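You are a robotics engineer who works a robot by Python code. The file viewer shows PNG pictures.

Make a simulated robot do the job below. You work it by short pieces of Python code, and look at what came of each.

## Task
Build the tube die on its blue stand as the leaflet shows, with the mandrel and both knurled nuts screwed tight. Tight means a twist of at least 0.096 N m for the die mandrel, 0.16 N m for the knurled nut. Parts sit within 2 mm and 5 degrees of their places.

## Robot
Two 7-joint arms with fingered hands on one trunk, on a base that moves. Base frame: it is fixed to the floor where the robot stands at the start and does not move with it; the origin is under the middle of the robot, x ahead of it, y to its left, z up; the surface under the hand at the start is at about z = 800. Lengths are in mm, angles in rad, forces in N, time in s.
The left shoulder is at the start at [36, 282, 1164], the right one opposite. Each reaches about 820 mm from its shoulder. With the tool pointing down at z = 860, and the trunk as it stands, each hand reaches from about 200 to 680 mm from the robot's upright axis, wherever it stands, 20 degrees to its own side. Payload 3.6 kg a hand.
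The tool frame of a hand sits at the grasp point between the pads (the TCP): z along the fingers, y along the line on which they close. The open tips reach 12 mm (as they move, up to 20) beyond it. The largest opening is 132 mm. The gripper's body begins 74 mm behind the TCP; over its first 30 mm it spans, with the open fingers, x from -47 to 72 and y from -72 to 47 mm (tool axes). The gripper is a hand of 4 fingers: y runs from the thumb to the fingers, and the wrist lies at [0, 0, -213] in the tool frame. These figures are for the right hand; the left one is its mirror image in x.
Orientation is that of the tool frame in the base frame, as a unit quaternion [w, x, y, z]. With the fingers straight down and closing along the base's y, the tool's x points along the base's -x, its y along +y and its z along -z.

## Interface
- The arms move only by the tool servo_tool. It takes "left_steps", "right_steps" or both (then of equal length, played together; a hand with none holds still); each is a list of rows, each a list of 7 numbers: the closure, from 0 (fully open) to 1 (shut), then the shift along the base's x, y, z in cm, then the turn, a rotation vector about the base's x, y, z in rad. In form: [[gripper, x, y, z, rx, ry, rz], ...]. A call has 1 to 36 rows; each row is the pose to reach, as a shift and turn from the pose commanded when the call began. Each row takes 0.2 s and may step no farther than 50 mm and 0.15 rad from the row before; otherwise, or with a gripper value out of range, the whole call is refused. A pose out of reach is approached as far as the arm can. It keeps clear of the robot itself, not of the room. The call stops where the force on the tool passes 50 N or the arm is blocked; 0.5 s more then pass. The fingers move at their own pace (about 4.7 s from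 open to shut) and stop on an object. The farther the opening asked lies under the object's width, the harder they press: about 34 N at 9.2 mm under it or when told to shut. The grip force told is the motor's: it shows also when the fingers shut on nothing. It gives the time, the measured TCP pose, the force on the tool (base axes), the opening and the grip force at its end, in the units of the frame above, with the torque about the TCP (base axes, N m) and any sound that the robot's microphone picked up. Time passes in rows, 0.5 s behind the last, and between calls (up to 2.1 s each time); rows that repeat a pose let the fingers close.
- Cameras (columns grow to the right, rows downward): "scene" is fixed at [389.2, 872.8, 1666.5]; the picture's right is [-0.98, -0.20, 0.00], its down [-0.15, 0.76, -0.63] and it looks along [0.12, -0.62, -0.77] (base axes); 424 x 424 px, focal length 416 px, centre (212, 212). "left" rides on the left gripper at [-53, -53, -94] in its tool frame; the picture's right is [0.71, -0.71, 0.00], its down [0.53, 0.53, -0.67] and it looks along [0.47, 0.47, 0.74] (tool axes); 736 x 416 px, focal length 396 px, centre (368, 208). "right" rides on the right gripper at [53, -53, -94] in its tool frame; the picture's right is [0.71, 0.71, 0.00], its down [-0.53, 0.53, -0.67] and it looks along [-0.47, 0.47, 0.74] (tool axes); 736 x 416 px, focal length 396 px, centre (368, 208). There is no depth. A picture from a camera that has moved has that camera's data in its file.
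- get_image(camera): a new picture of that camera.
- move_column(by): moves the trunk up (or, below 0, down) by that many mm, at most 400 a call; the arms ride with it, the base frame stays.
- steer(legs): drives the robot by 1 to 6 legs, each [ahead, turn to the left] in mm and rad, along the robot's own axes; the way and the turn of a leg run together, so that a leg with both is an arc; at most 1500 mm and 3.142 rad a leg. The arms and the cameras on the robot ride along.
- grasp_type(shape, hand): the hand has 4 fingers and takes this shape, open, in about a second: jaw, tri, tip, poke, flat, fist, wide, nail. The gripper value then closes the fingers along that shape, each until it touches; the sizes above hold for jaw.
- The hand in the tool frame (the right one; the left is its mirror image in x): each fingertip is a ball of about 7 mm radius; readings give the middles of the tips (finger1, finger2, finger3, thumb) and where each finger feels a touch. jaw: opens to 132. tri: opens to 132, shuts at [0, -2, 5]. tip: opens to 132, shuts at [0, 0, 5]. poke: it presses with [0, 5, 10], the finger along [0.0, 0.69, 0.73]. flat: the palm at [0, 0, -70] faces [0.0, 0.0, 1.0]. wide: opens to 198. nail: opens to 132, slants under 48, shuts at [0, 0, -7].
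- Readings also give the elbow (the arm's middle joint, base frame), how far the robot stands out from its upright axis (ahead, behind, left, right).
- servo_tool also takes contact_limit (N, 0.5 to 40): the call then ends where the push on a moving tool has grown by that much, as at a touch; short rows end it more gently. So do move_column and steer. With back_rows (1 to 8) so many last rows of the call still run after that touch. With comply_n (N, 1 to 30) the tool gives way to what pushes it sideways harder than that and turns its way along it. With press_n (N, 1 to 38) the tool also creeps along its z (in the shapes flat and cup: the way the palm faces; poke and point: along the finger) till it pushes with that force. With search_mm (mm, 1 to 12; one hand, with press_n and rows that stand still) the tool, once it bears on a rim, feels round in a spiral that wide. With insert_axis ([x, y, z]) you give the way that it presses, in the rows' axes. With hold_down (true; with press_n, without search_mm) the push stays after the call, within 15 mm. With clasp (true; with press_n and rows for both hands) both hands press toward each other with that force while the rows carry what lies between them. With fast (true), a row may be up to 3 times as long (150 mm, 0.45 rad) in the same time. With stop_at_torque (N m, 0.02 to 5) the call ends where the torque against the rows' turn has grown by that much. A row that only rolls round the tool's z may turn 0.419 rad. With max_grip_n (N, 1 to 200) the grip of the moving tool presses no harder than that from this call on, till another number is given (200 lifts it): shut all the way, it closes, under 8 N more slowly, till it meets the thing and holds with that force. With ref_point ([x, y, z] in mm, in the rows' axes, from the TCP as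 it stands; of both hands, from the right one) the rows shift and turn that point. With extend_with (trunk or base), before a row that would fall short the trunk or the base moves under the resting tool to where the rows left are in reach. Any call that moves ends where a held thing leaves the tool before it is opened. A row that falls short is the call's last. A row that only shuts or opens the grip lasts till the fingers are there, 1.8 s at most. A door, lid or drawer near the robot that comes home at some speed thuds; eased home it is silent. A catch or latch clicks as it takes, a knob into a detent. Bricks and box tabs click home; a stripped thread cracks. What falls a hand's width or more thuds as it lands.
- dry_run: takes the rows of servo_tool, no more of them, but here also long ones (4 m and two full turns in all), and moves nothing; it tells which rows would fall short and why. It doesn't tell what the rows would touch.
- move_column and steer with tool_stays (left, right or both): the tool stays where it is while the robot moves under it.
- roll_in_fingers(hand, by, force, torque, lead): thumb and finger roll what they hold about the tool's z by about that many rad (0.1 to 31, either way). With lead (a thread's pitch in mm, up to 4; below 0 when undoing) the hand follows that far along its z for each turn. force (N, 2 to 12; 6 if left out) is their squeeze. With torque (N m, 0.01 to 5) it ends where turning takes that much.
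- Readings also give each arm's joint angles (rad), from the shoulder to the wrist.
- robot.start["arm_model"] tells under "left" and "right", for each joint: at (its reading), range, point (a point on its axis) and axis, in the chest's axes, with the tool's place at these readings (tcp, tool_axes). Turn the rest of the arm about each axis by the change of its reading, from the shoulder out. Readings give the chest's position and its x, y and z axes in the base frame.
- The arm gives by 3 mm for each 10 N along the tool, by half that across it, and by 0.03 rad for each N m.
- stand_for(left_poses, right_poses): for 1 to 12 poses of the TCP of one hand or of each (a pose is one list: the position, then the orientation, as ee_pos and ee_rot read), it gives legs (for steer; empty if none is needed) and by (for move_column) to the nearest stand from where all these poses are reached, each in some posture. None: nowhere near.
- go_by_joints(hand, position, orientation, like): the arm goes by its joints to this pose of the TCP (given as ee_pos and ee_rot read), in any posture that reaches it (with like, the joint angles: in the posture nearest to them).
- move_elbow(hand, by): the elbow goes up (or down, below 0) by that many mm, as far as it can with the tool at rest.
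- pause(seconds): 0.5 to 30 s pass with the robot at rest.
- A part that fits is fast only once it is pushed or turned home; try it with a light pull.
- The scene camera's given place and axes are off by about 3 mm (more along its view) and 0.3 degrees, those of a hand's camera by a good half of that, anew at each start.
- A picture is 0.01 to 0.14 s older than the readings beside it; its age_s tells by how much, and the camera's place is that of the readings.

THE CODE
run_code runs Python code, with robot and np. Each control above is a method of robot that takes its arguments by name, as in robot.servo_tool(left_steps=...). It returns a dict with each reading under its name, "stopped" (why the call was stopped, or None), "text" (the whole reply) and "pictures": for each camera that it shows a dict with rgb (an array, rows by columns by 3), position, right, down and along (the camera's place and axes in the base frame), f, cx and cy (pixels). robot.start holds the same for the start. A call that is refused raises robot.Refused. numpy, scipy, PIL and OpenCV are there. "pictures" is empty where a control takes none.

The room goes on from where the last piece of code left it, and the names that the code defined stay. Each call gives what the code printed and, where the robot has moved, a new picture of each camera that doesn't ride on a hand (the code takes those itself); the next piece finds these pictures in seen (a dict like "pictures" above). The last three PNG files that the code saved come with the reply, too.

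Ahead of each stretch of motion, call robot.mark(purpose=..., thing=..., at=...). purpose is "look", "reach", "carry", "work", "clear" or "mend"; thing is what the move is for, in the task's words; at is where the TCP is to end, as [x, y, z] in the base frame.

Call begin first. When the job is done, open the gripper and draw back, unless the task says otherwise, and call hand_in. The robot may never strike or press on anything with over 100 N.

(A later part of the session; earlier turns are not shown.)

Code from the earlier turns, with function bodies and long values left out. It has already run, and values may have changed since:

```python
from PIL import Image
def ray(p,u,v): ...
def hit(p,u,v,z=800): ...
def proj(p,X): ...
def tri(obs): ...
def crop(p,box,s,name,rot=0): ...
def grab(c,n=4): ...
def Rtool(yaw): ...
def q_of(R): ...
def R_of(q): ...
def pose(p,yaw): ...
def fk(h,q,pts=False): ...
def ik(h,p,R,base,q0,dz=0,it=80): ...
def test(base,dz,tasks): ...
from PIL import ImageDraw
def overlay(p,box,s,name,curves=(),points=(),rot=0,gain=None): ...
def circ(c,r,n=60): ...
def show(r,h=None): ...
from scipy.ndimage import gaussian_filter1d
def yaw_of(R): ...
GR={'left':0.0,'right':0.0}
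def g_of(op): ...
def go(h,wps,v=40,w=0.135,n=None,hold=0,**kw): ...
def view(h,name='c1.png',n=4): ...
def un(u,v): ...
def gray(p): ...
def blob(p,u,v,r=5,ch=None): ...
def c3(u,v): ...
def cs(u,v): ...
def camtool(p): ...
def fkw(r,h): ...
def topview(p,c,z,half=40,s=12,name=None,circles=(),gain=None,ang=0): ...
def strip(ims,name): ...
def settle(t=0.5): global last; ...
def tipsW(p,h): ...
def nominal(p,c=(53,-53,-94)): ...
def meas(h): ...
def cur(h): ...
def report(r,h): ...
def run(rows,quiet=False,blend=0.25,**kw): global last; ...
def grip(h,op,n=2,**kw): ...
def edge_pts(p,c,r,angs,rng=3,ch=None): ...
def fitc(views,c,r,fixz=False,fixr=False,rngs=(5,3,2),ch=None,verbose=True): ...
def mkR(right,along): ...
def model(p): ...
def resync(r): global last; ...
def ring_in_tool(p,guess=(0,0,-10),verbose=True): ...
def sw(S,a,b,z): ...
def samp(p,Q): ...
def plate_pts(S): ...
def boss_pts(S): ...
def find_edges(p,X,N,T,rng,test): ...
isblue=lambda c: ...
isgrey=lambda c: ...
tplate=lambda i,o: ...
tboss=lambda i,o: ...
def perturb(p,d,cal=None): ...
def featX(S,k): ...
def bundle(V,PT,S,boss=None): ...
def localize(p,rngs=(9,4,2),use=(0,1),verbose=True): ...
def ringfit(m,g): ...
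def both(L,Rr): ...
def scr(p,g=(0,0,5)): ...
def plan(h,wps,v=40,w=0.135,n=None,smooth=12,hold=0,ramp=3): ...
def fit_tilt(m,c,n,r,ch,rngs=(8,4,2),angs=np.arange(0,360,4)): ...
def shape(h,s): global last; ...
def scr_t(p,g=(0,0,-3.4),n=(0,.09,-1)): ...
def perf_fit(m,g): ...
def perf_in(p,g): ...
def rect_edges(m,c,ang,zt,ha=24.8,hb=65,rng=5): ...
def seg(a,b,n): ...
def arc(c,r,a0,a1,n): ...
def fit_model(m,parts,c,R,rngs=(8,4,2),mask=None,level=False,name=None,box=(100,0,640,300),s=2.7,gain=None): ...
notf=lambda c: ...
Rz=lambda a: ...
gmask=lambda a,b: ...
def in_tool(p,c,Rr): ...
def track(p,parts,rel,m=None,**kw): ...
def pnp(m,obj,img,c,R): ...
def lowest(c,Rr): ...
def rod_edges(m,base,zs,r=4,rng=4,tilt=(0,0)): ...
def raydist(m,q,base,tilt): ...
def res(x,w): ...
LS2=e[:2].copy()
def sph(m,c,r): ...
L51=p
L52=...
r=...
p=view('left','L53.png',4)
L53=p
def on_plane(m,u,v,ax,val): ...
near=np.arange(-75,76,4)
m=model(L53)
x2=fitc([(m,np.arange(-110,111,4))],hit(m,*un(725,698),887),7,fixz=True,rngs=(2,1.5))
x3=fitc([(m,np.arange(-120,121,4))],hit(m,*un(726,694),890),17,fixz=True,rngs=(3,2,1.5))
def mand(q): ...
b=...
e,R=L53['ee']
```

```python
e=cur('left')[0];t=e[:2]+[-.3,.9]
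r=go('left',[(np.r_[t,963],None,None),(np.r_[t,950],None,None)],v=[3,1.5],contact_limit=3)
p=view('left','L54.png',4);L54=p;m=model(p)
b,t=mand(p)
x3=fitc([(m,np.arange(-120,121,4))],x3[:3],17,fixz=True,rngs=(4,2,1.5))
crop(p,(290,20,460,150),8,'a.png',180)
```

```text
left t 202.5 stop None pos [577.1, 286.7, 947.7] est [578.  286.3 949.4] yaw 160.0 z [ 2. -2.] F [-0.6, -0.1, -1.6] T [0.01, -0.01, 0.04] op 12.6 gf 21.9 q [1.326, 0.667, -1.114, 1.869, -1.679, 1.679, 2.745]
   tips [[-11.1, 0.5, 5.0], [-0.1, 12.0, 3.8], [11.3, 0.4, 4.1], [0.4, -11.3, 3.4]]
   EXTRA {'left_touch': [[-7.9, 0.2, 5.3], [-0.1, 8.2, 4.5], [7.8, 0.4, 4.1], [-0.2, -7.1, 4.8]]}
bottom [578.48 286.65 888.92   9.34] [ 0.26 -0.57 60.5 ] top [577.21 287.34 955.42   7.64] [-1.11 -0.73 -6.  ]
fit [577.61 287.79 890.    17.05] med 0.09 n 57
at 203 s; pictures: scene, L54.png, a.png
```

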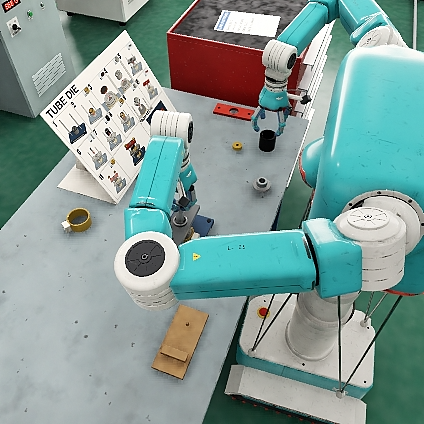

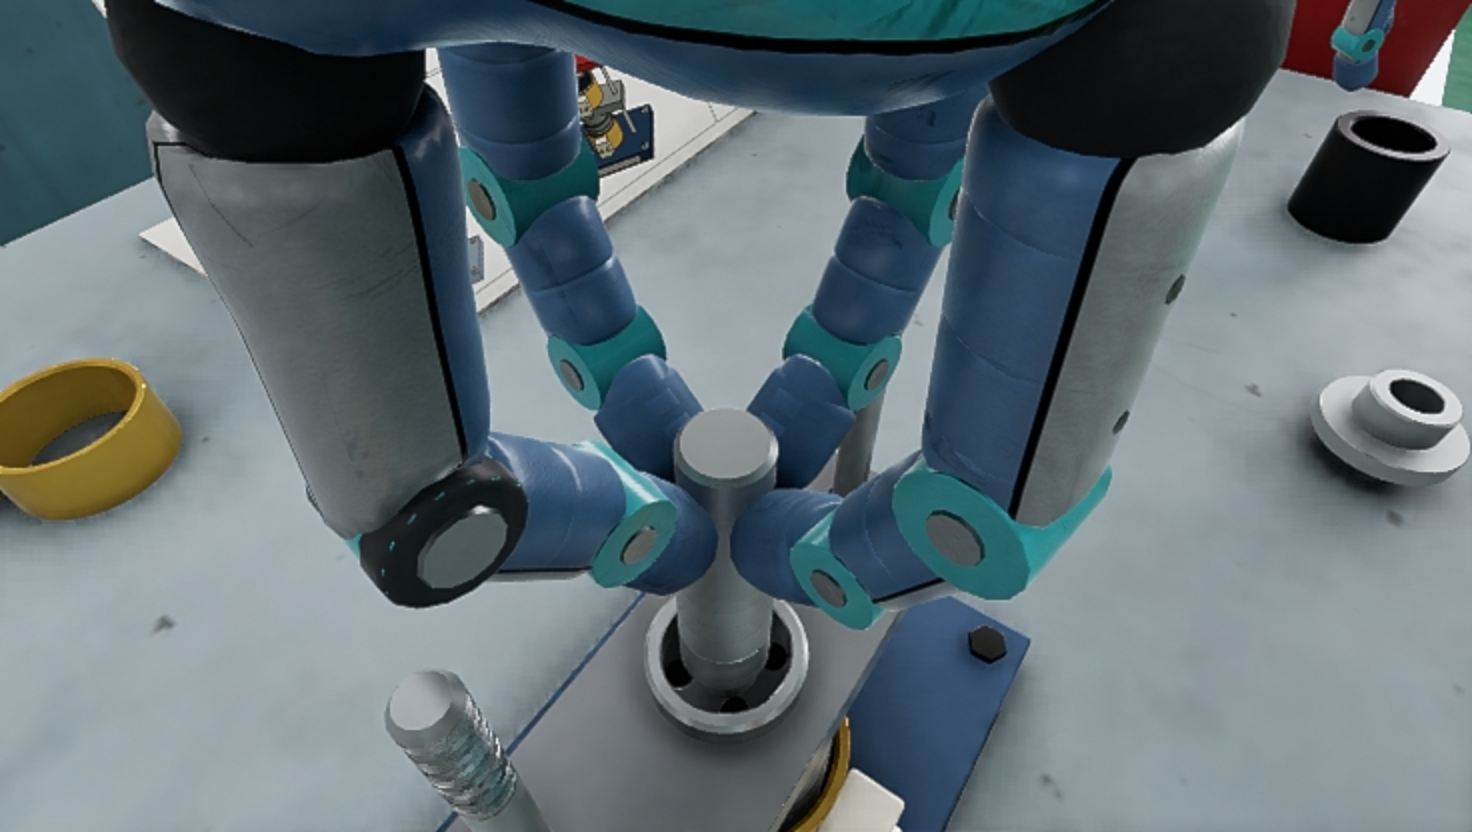

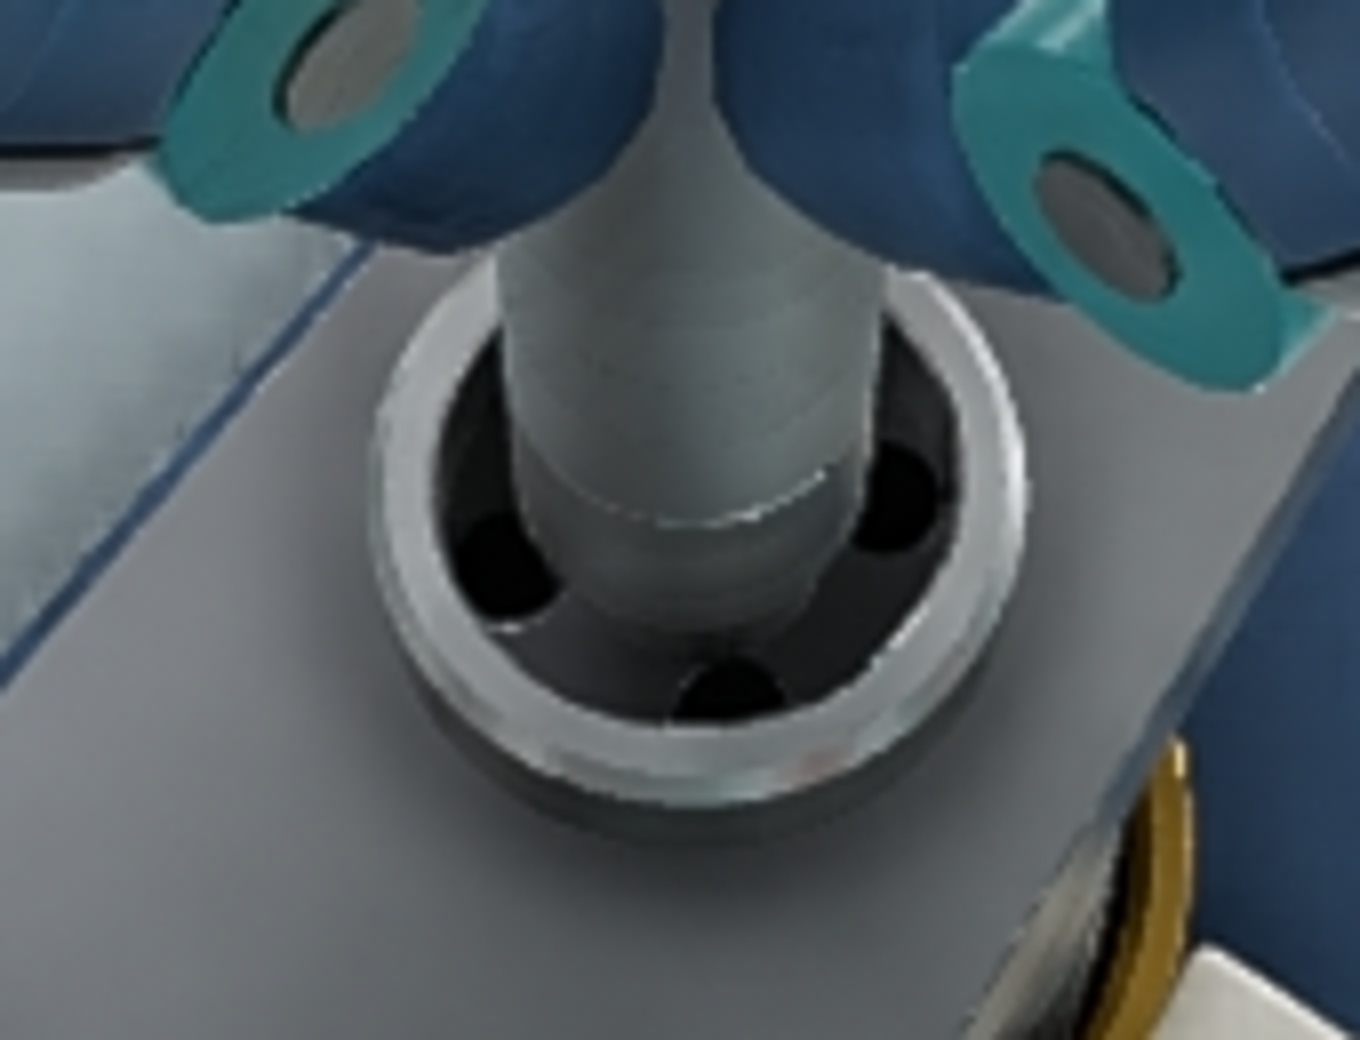

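```python
robot.mark(purpose='work',thing='die mandrel',at=[578,286.5,945])
r=run({'left':[[1,-.02,.02,0,0,0,0]]*4},press_n=3)
p=view('left','L55.png',4);L55=p;m=model(p)
b,t=mand(p)
x3=fitc([(m,np.arange(-120,121,4))],x3[:3],17,fixz=True,rngs=(4,2,1.5))
for q in (L54,L55):
    m=model(q);e,R=m['ee'];x=fitc([(m,np.arange(-120,121,4))],x3[:3],17.05,fixr=True,rngs=(4,2,1.5),verbose=False);print('collar in tool',R.inv().apply(x[:3]-e),proj(m,x[:3]))
m=model(L54);e,R=m['ee']
for z in (964,966,968): v=R.inv().apply(hit(m,*un(420,700),z)-e);print(v,np.hypot(*v[:2]))
print(r['text'][-600:])
```

```text
left t 203.8 stop None pos [578.7, 286.3, 948.5] est [578.  286.4 948.5] yaw 160.0 z [ 4. -3.] F [-0.1, -1.2, 3.0] T [-0.01, 0.01, 0.03] op 12.7 gf 21.8 q [1.325, 0.667, -1.114, 1.869, -1.681, 1.677, 2.745]
   tips [[-11.1, 0.5, 5.0], [-0.1, 12.0, 3.8], [11.3, 0.4, 4.1], [0.4, -11.3, 3.4]]
   EXTRA {'left_mean force': [0.79, -0.27, 2.35], 'left_touch': [[-7.1, 0.3, 5.2], [0.2, 6.9, 4.1], [8.6, -0.1, 3.9], [0.2, -6.7, 5.3]], 'right_mean force': [0.19, -0.1, -0.19]}
bottom [578.2  286.81 888.     9.39] [-0.08 -0.47 60.5 ] top [577.5  287.3  954.5    7.64] [-0.79 -0.63 -6.  ]
fit [577.38 288.41 890.    17.08] med 0.09 n 58
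collar in tool [-0.95 -1.33 59.43] [372.92  90.91]
collar in tool [-1.5  -1.79 58.2 ] [372.81  90.61]
[ -8.16 -51.81 -14.62] 52.447704048433806
[ -9.32 -51.81 -16.62] 52.6441050744437
[-10.47 -51.82 -18.62] 52.864917953233586
 0.0, 0.03]
right_opening: 70.5
right_grasp_force: 0.0
right_shape: jaw
right_fingertips: [[42.5, 0.1, 4.5], [-0.1, 41.9, 5.5], [-42.8, 0.1, 5.2], [0.0, -41.8, 4.8]]
right_joint angles: [0.798, 1.494, -1.031, 2.501, 1.339, -1.37, 0.506]
right_elbow: [257.6, -360.1, 1159.6]
left joints allow a turn about the tool's z of: [5.76, -0.349]
trunk travel left (down, up): [-435.0, 241.0]
robot x, y, heading: [165.6, 225.2, -0.096]
stands out: [458.0, 255.0, 439.0, 639.0]
chest position: [167.9, 224.5, 1159.1]
chest axes: [[0.9955, -0.0912, -0.0258], [0.0912, 0.9958, 0.0001], [0.0257, -0.0025, 0.9997]]
at 204 s; pictures: scene, L55.png
```

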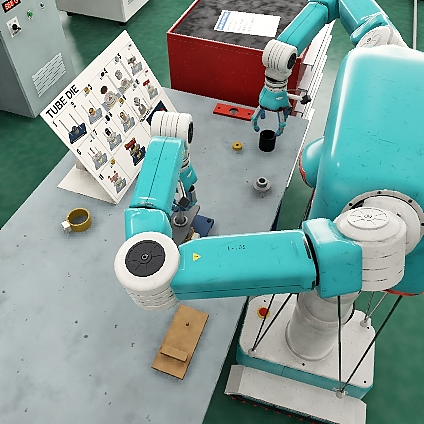

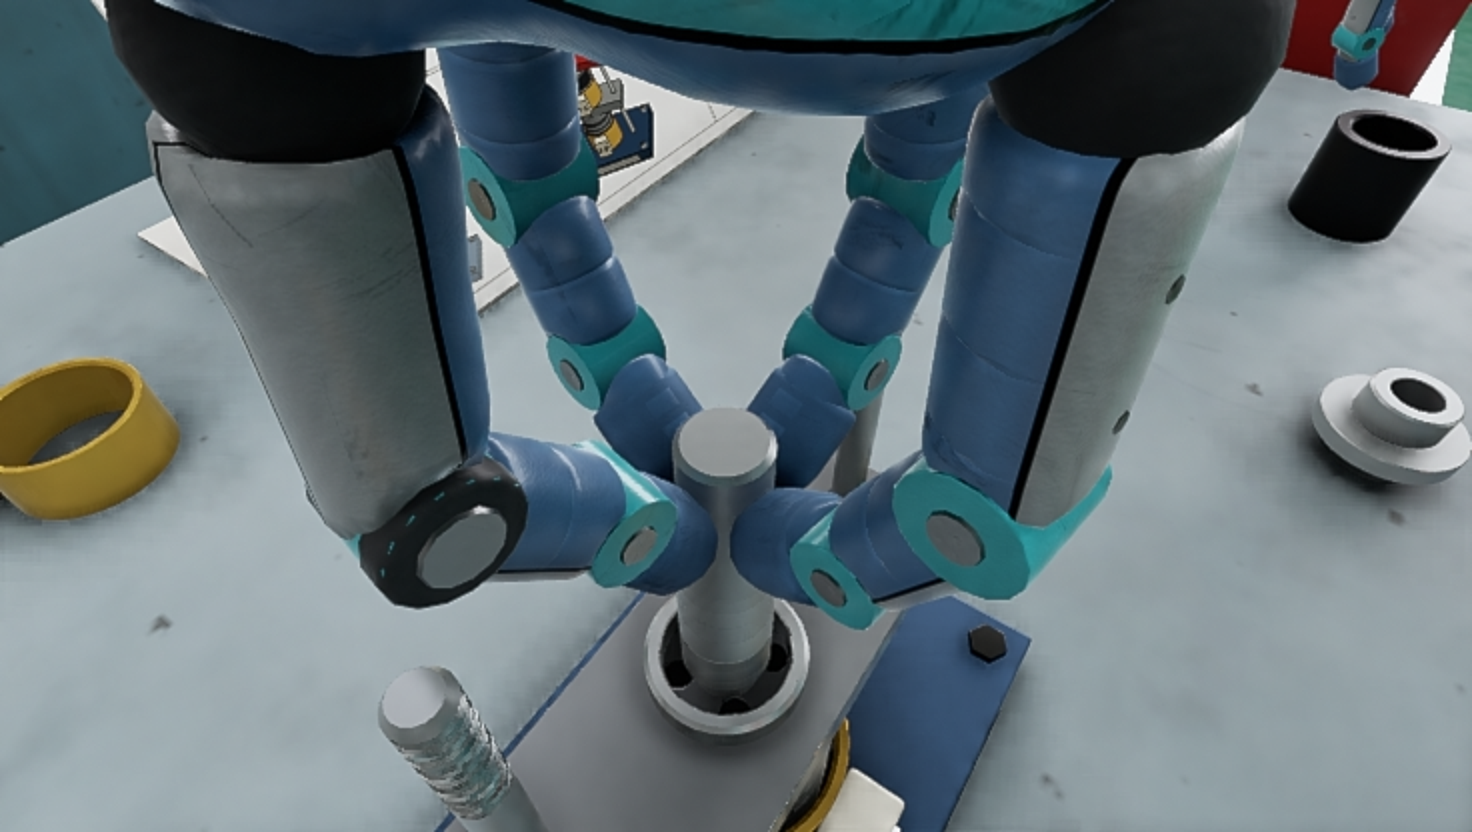

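```python
def roll_rows(h,ang,g=None,w=.38,dz=0,dxy=(0,0),ramp=2):
    g=GR[h] if g is None else g
    m=int(np.ceil(abs(ang)/w+ramp));i=np.arange(m);wt=np.minimum(1,np.minimum(i+1,m-i)/(ramp+1));s=np.cumsum(wt)/wt.sum()
    return [[g,dxy[0]*t/10,dxy[1]*t/10,dz*t/10,0,0,ang*t] for t in s]
rows=roll_rows('left',-5.55,1,w=.36)
print(robot.dry_run(left_steps=rows)['text'])
r=run({'left':rows},press_n=3,stop_at_torque=.12,max_grip_n=11)
print(r["left joints allow a turn about the tool's z of"])
p=view('left','L56.png',4);L56=p;b,t=mand(p)
```

```text
every row is in reach
left fingertips at the last pose, as now bent (base frame): [[568.0, 283.0, 941.0], [583.0, 276.0, 942.0], [588.0, 291.0, 942.0], [574.0, 297.0, 942.0]]
left t 207.9 stop None pos [578.6, 286.6, 948.0] est [578.2 286.5 948. ] yaw -158.0 z [-1. -4.] F [0.4, -1.1, 0.9] T [-0.03, -0.02, 0.02] op 12.0 gf 11.8 q [1.421, 0.705, -1.237, 1.869, -1.609, 1.567, -2.8]
   tips [[-11.0, -0.1, 4.7], [-0.7, 11.3, 5.1], [12.4, -0.2, 4.3], [0.3, -11.9, 3.9]]
   EXTRA {'left_touch': [[-8.1, -0.8, 4.9], [0.8, 8.4, 5.6], [8.0, 0.7, 3.9], [0.2, -8.2, 4.9]]}
[0.175, -5.76]
bottom [575.75 287.58 887.5    7.68] [-1.87 -2.04 60.5 ] top [576.79 287.14 954.     7.6 ] [-1.03 -1.13 -6.  ]
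at 208 s; pictures: scene, L56.png
```

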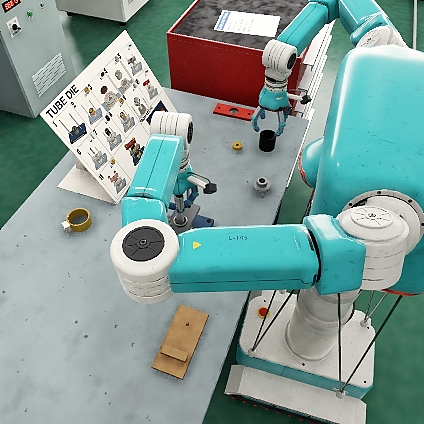

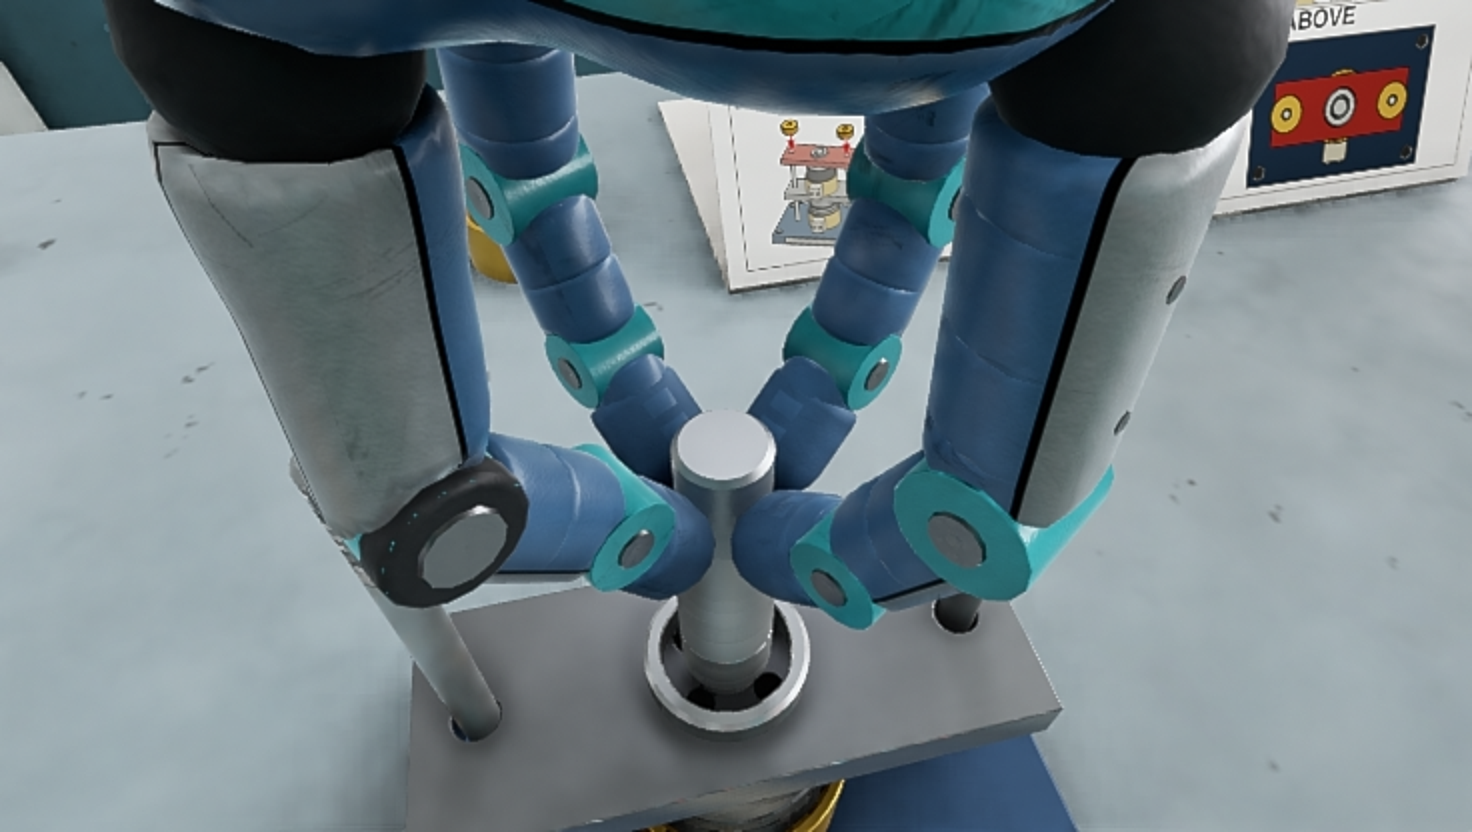

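```python
def collar(q):
    m=model(q);e,R=m['ee'];x=fitc([(m,np.arange(-120,121,4))],hit(m,*un(726,653),890),17.05,fixr=True,rngs=(7,4,2,1.5),verbose=False);print('collar in tool',R.inv().apply(x[:3]-e),proj(m,x[:3]))
collar(L55);collar(L56)
go_=g_of(23)
rows=[[go_,0,0,0,0,0,0]]+roll_rows('left',5.55,go_,w=.41,dz=1.5,ramp=1)
r=run({'left':rows});print(r.get('left_touch'))
p=view('left','L57.png',4);L57=p;b,t=mand(p);collar(p)
```

```text
collar in tool [-1.5  -1.79 58.2 ] [372.8   90.61]
collar in tool [-1.24 -1.4  57.76] [372.58  92.14]
left t 212.2 stop None pos [578.9, 286.6, 948.8] est [578.4 286.5 949.3] yaw 160.1 z [-2. -2.] F [0.6, 0.5, 0.8] T [-0.01, -0.01, 0.0] op 23.0 gf 0.1 q [1.326, 0.665, -1.115, 1.866, -1.677, 1.681, 2.745]
   tips [[-18.2, 0.1, 5.0], [0.2, 18.6, 5.2], [18.2, -0.2, 5.0], [-0.1, -18.2, 4.6]]
None
bottom [578.51 287.28 888.82   9.23] [-0.13 -0.89 60.5 ] top [578.06 288.11 955.32   7.54] [-0.82 -1.4  -6.  ]
collar in tool [-0.9  -1.57 58.67] [373.44  91.42]
at 212 s; pictures: scene, L57.png
```

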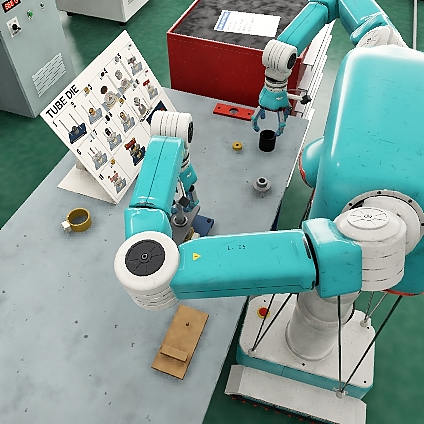

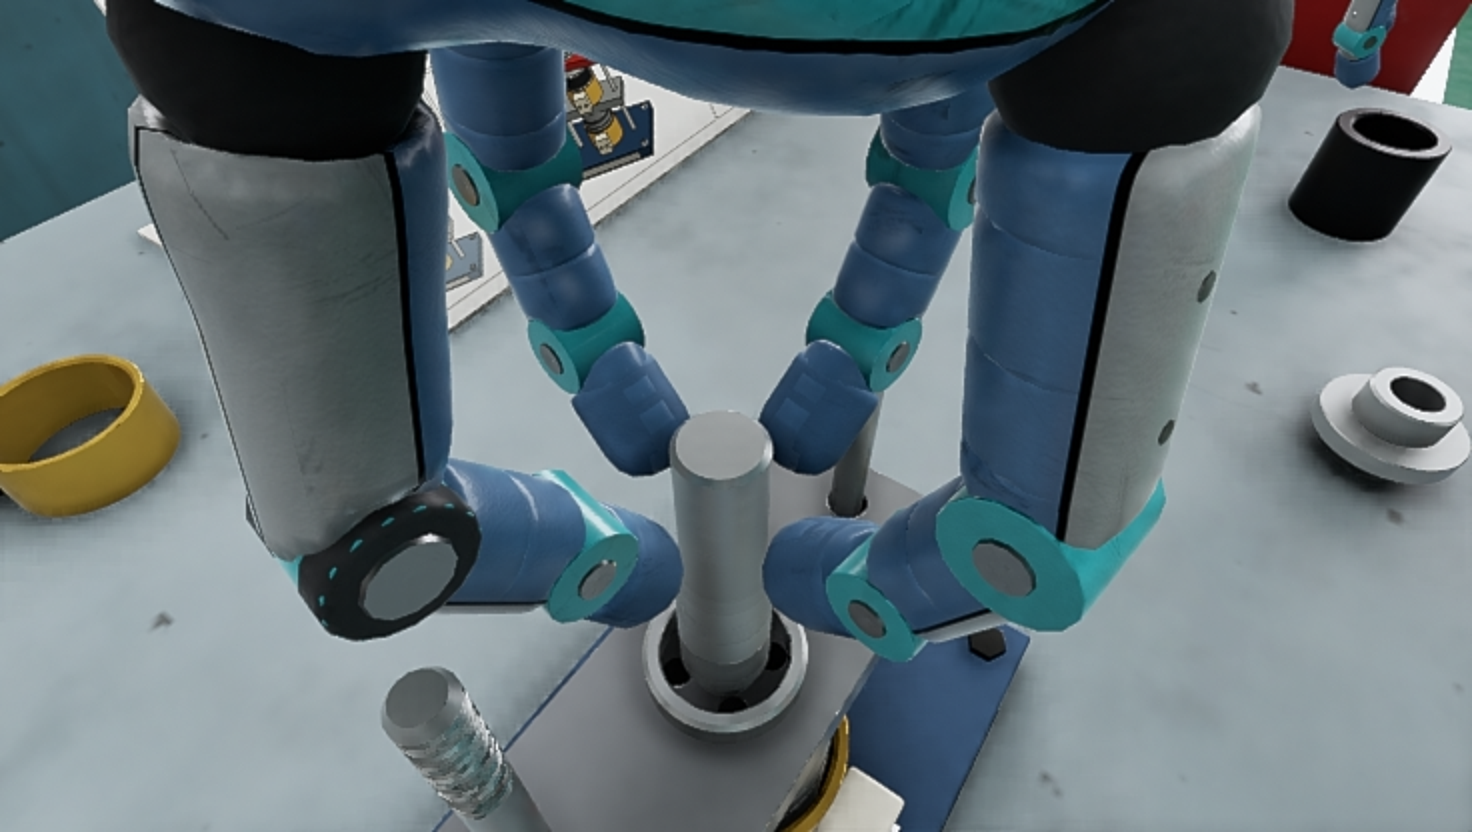

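```python
rows=[[1,0,0,0,0,0,0]]*2+roll_rows('left',-5.55,1,w=.36,dz=-1.3)
r=run({'left':rows},stop_at_torque=.12,max_grip_n=11)
print(r["left joints allow a turn about the tool's z of"])
p=view('left','L58.png',4);L58=p;b,t=mand(p);collar(p)
```

```text
left t 217.3 stop None pos [578.2, 287.8, 947.5] est [578.3 286.8 947.9] yaw -158.2 z [-2.  2.] F [-0.2, -2.4, 2.4] T [-0.04, -0.04, 0.01] op 13.5 gf 11.4 q [1.421, 0.705, -1.239, 1.864, -1.607, 1.569, -2.805]
   tips [[-11.3, -0.1, 4.9], [-0.3, 11.7, 4.6], [11.3, 0.6, 5.2], [-0.1, -12.2, 4.3]]
   EXTRA {'left_touch': [[-8.0, 0.1, 4.6], [-0.3, 7.6, 3.8], [7.5, -0.4, 4.8], [-0.1, -7.3, 4.2]]}
[0.175, -5.76]
bottom [576.74 286.73 887.39   8.7 ] [-1.48 -0.55 60.5 ] top [576.48 287.58 953.89   7.56] [-1.42 -1.38 -6.  ]
collar in tool [-1.82 -0.99 56.86] [370.89  92.87]
at 217 s; pictures: scene, L58.png
```

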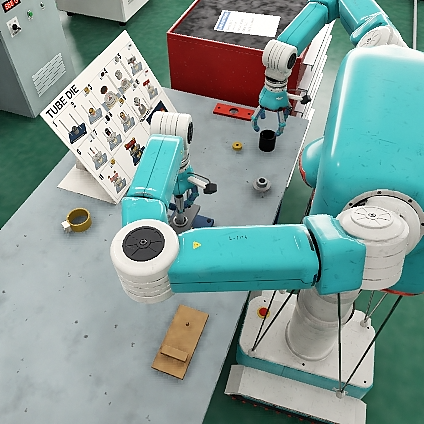

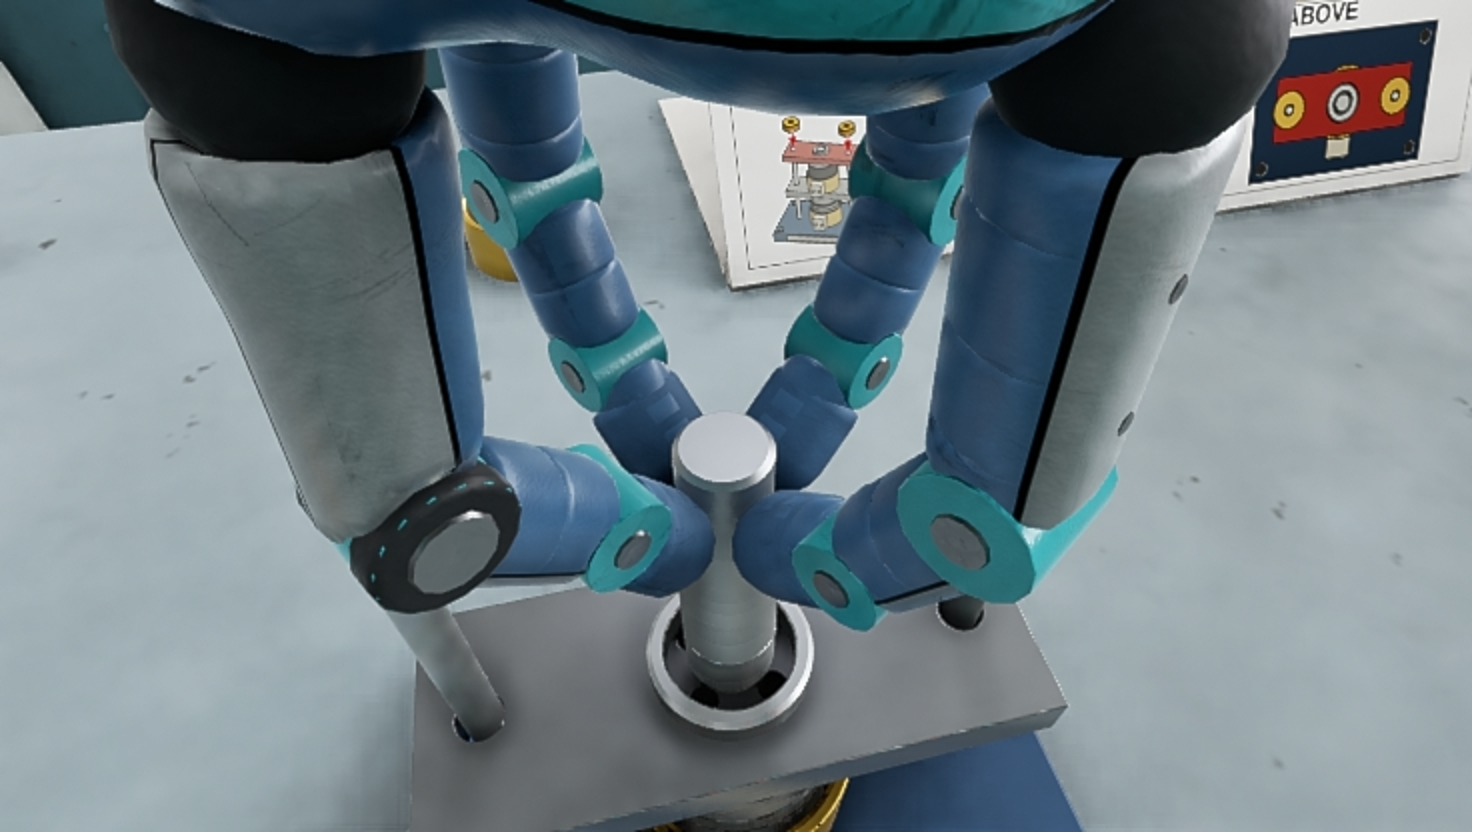

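```python
def mheight(q):
    m=model(q);e,R=m['ee']
    c=fitc([(m,np.arange(-120,121,4))],hit(m,*un(726,653),890),17.05,fixz=True,rngs=(7,4,2,1.5),verbose=False)
    t=fitc([(m,None)],e+R.apply([-1,-1,-6]),7.6,fixz=True,rngs=(5,2,1.5),verbose=False)
    d=t[:3]-m['position'];s=((c[:2]-m['position'][:2])@d[:2])/(d[:2]@d[:2]);top=m['position']+s*d
    print('top z',top[2].round(2),'side',np.linalg.norm(top[:2]-c[:2]).round(2),'collar',c.round(2));return c
ims=[]
for q in (L55,L57,L56,L58):
    c=mheight(q);u,v=proj(model(q),c[:3])
    ims.append(Image.fromarray(q['rgb']).resize((700,700),Image.BICUBIC,box=(u-45,v-45,u+45,v+45)).rotate(180))
W=Image.new('RGB',(1400,1400));[W.paste(im,(700*(i%2),700*(i//2))) for i,im in enumerate(ims)];W.save('a.png')
```

```text
top z 955.75 side 0.39 collar [577.38 288.41 890.    17.08]
top z 955.57 side 0.46 collar [578.16 287.91 890.    17.12]
top z 955.29 side 0.06 collar [576.67 287.19 890.    17.08]
top z 953.28 side 0.61 collar [576.72 286.83 890.    17.17]
at 217 s; pictures: a.png
```

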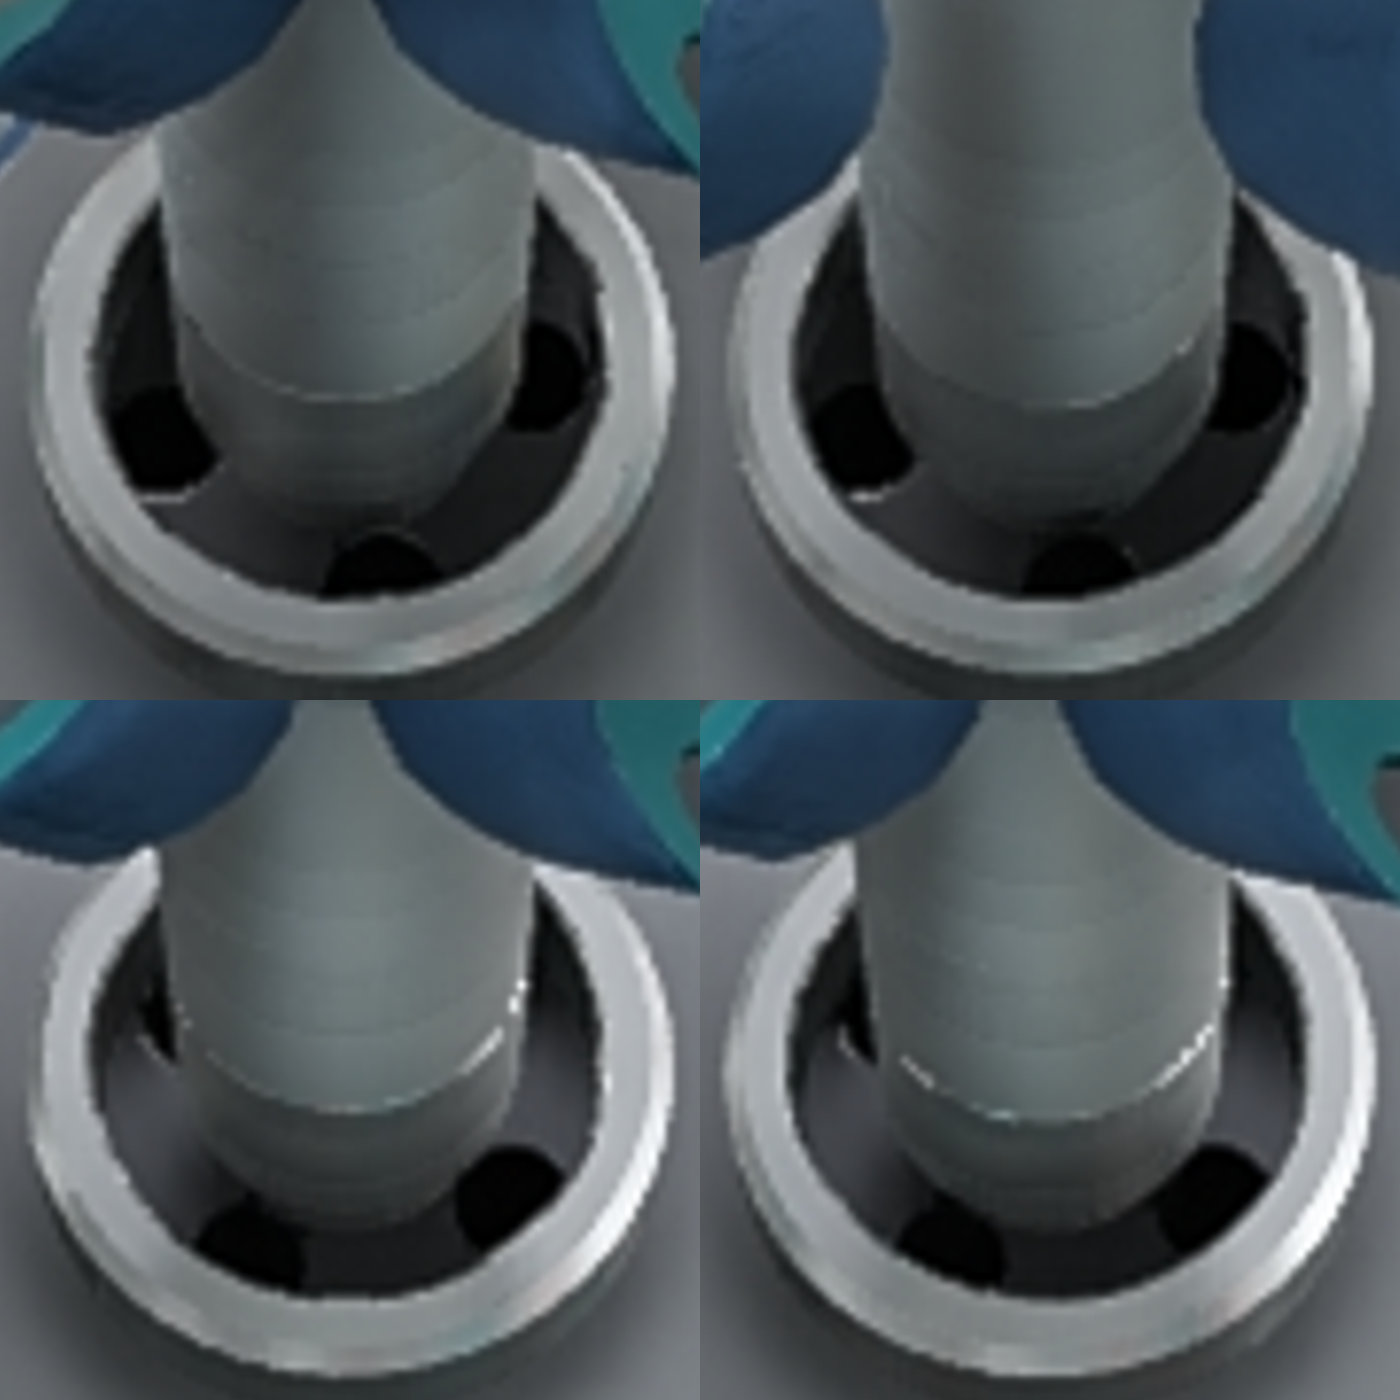

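```python
def stroke(h,op,back=5.55,fwd=5.55,up=1.3,down=-1.2,T=.12,F=11,dxy=(0,0),w=.38):
    g=g_of(op)
    r=run({h:[[g,0,0,0,0,0,0]]+roll_rows(h,back,g,w=.41,dz=up,dxy=dxy,ramp=1)},quiet=True)
    if r['stopped']: report(r,h);return r
    r=run({h:[[1,0,0,0,0,0,0]]*2+roll_rows(h,-fwd,1,w=w,dz=down)},stop_at_torque=T,max_grip_n=F)
    print(r[h+" joints allow a turn about the tool's z of"]);return r
r=stroke('left',23,dxy=(0,-.4))
p=view('left','L59.png',4);L59=p;mheight(p)
```

```text
left t 226.6 stop None pos [578.0, 285.9, 947.8] est [578.3 286.2 947.7] yaw -158.1 z [ 0. -2.] F [0.2, 0.3, 0.3] T [0.01, -0.02, 0.01] op 8.4 gf 7.0 q [1.419, 0.702, -1.236, 1.866, -1.611, 1.573, -2.8]
   tips [[-10.6, -0.1, 4.6], [0.3, 11.4, 5.7], [14.3, -0.5, 5.6], [0.5, -10.9, 6.2]]
   EXTRA {'left_touch': [[-7.3, 0.6, 4.2], [-0.2, 7.3, 5.7], [7.6, 0.5, 5.6], [-0.2, -6.8, 5.3]]}
[0.175, -5.76]
top z 954.12 side 0.13 collar [576.94 287.04 890.    17.12]
at 227 s; pictures: scene, L59.png
```

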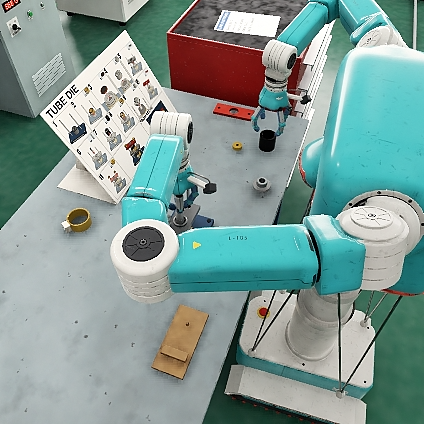

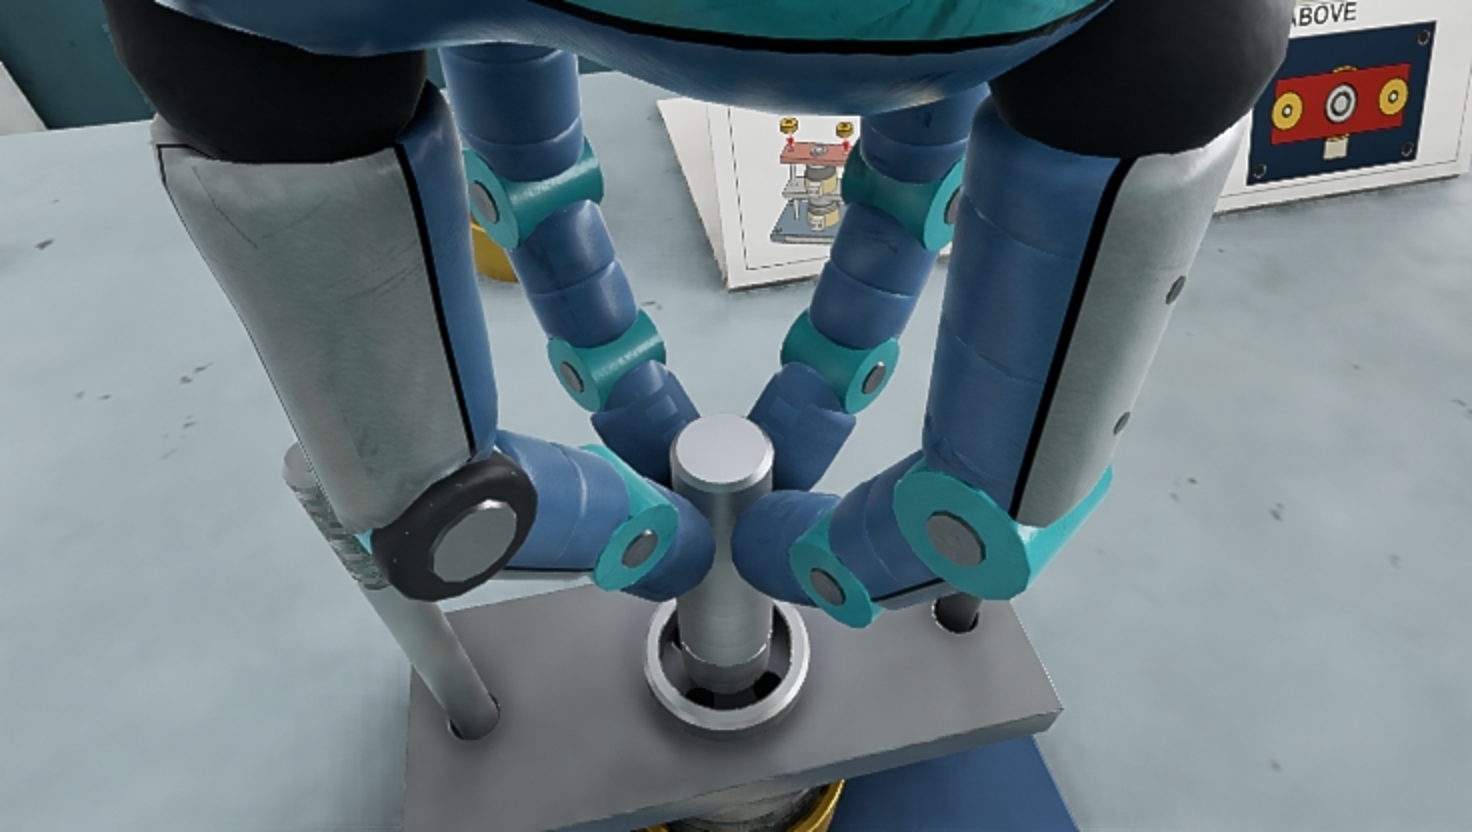

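```python
def seamview(qs):
    ims=[]
    for q in qs:
        c=mheight(q);u,v=proj(model(q),c[:3])
        im=Image.fromarray((255*(q['rgb']/255.)**.7).astype(np.uint8)).resize((700,700),Image.BICUBIC,box=(u-35,v-45,u+35,v+25)).rotate(180)
        d=ImageDraw.Draw(im);[d.line([340,y,360,y],fill='red') for y in range(300,520,20)];ims.append(im)
    W=Image.new('RGB',(700*len(qs),700));[W.paste(im,(700*i,0)) for i,im in enumerate(ims)];W.save('a.png')
seamview((L56,L58,L59))
print(r['text'][:900])
```

```text
top z 955.29 side 0.06 collar [576.67 287.19 890.    17.08]
top z 953.28 side 0.61 collar [576.72 286.83 890.    17.17]
top z 954.12 side 0.13 collar [576.94 287.04 890.    17.12]
clock: 226.6
left_ee_pos: [578.0, 285.9, 947.8]
left_ee_rot: [0.001, 0.982, 0.19, 0.0]
left_ft_force: [0.2, 0.3, 0.3]
left_wrist_torque: [0.01, -0.02, 0.01]
left_opening: 8.4
left_grasp_force: 7.0
left_shape: jaw
left_fingertips: [[-10.6, -0.1, 4.6], [0.3, 11.4, 5.7], [14.3, -0.5, 5.6], [0.5, -10.9, 6.2]]
left_touch: [[-7.3, 0.6, 4.2], [-0.2, 7.3, 5.7], [7.6, 0.5, 5.6], [-0.2, -6.8, 5.3]]
left_joint angles: [1.419, 0.702, -1.236, 1.866, -1.611, 1.573, -2.8]
left_elbow: [538.9, 571.2, 1162.1]
right_ee_pos: [406.4, -118.6, 885.0]
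right_ee_rot: [-0.001, 0.458, 0.889, 0.002]
right_ft_force: [-0.2, -0.5, -0.2]
right_wrist_torque: [0.0, 0.01, 0.02]
right_opening: 70.5
right_grasp_force: 0.0
right_shape: jaw
right_fingertips: [[42.5, 0.1, 4.5], [-0.1, 41.9, 5.5], [-42.8, 0.1, 5.2], [0.0, -41.8, 4.8]]
right_joint angles: [0.798, 1.494, -1.031, 2.501, 1.339, -1.37, 0.506]
right_elbow: [257.6, -36
at 227 s; pictures: none, as the robot has not moved
```

View /tmp/a.png

```text
The path /tmp/a.png does not exist. Please provide a valid path.
```

```python
import os;print(os.getcwd());Image.open('a.png').resize((1500,500)).save('b.png')
def seam(q):
    m=model(q);c=fitc([(m,np.arange(-120,121,4))],hit(m,*un(726,653),890),17.05,fixz=True,rngs=(7,4,2,1.5),verbose=False)
    a0=np.arctan2(*(m['position']-c[:3])[1::-1]);a=a0+np.radians(np.arange(-50,51,2));zs=np.arange(880,910,.2)
    I=np.array([samp(m,proj(m,np.c_[c[0]+9.2*np.cos(a),c[1]+9.2*np.sin(a),z+0*a])).mean() for z in zs])
    G=gaussian_filter1d(I,3,order=1);k=zs>895;return zs[k][G[k].argmax()].round(1),zs[~k][G[~k].argmax()].round(1)
print([seam(q) for q in (L54,L55,L56,L57,L58,L59)])
```

```text
/workdir/runs/start0
[(np.float64(903.4), np.float64(892.0)), (np.float64(903.6), np.float64(891.8)), (np.float64(902.2), np.float64(890.6)), (np.float64(902.8), np.float64(890.6)), (np.float64(901.0), np.float64(889.2)), (np.float64(900.4), np.float64(888.4))]
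at 227 s; pictures: b.png
```

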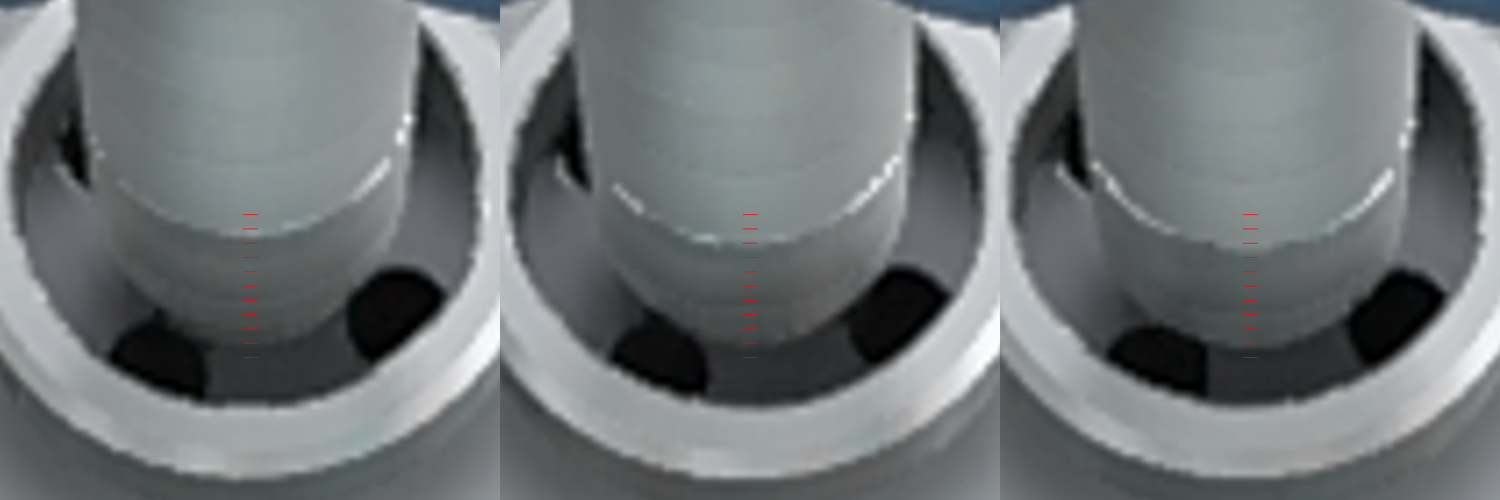

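```python
r=stroke('left',23,up=.6,down=-1.0,F=16,T=.12,w=.33)
p=view('left','L60.png',4);L60=p;print(seam(p))
```

```text
left t 234.2 stop stopped in row 12 (left hand): the torque grew by the amount asked; the commanded pose is now the measured one pos [579.8, 286.3, 946.2] est [578.6 286.2 946.2] yaw 25.7 z [-5.  3.] F [0.6, -0.1, -0.2] T [0.02, 0.01, -0.02] op 10.7 gf 15.9 q [1.375, 0.681, -1.182, 1.855, -1.641, 1.625, 0.403]
   tips [[-10.3, -0.3, 4.4], [0.0, 11.8, 5.4], [12.7, 0.3, 5.1], [-0.6, -11.2, 4.5]]
   EXTRA {'left_touch': [[-5.2, 0.2, 4.5], [0.1, 9.0, 5.0], [8.2, 0.7, 4.9], [-0.6, -7.4, 4.6]], 'stopped in row 12 (left hand)': 'the torque grew by the amount asked; the commanded pose is now the measured one'}
[3.316, -2.618]
(np.float64(900.0), np.float64(888.0))
at 234 s; pictures: scene, L60.png
```

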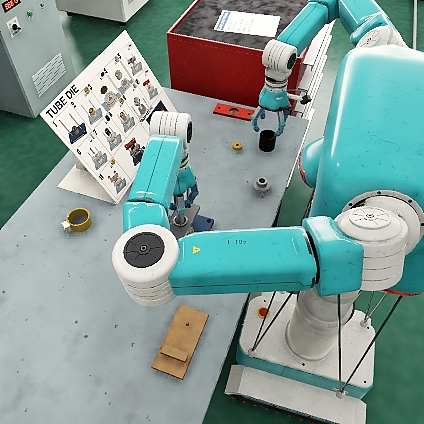

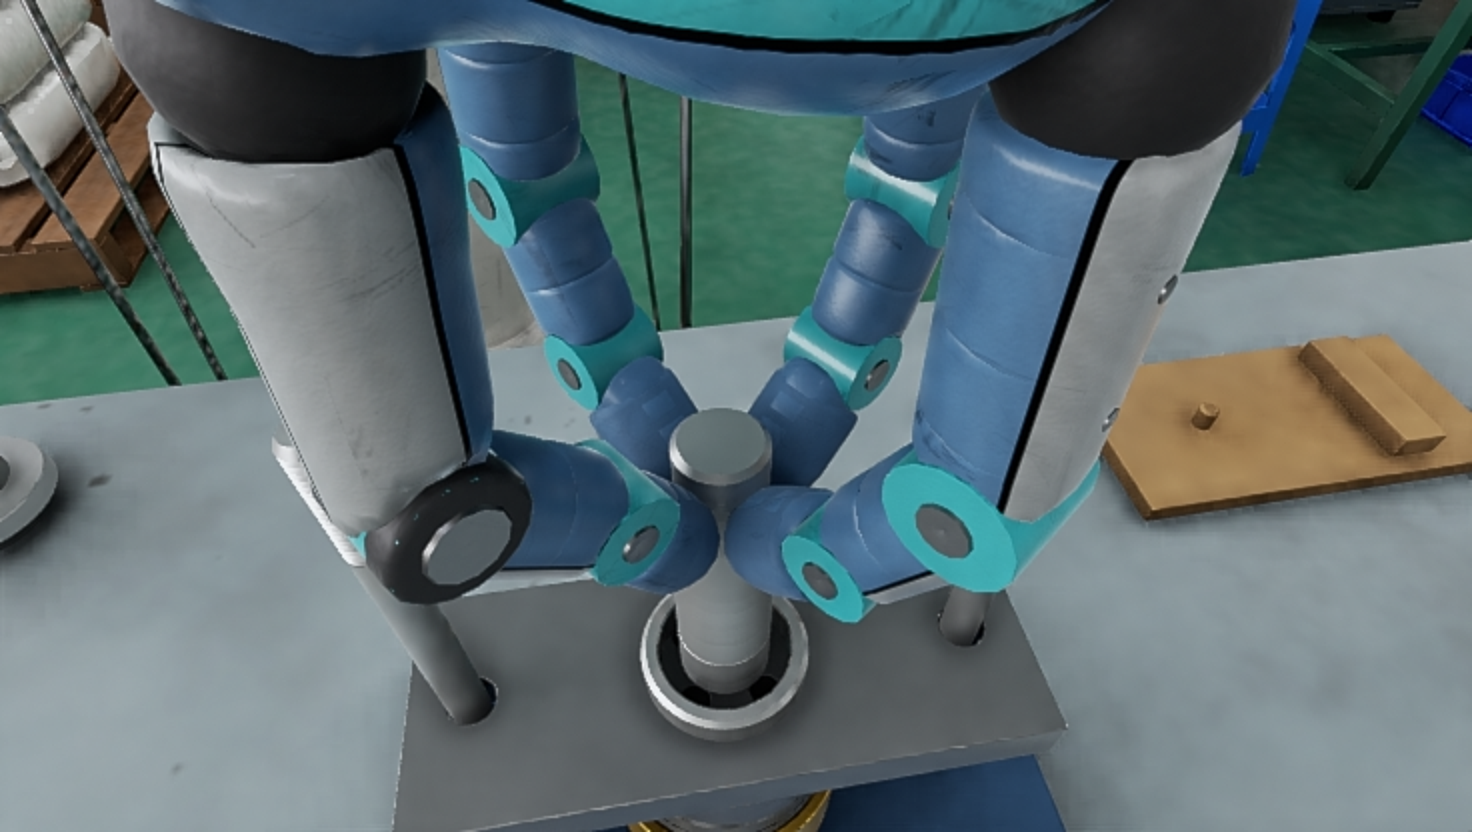

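```python
rows=[[1,0,0,0,0,0,-.04*i] for i in range(1,16)]
r=run({'left':rows},stop_at_torque=.15,max_grip_n=26)
p=view('left','L61.png',4);L61=p;print(seam(p))
```

```text
left t 235.7 stop stopped in row 4 (left hand): the torque grew by the amount asked; the commanded pose is now the measured one pos [579.8, 287.1, 946.0] est [578.9 286.4 946. ] yaw 18.4 z [-3.  6.] F [0.7, -1.2, -0.8] T [-0.01, 0.03, 0.14] op 11.3 gf 26.2 q [1.379, 0.682, -1.187, 1.857, -1.642, 1.623, 0.274]
   tips [[-8.4, 0.3, 5.0], [0.0, 11.8, 5.4], [12.7, 0.3, 5.1], [-0.4, -10.4, 4.0]]
   EXTRA {'left_touch': [[-5.2, 1.0, 4.9], [0.9, 8.6, 4.7], [9.2, 0.3, 4.7], [0.3, -5.9, 3.7]], 'stopped in row 4 (left hand)': 'the torque grew by the amount asked; the commanded pose is now the measured one'}
(np.float64(900.2), np.float64(888.0))
at 236 s; pictures: scene, L61.png
```

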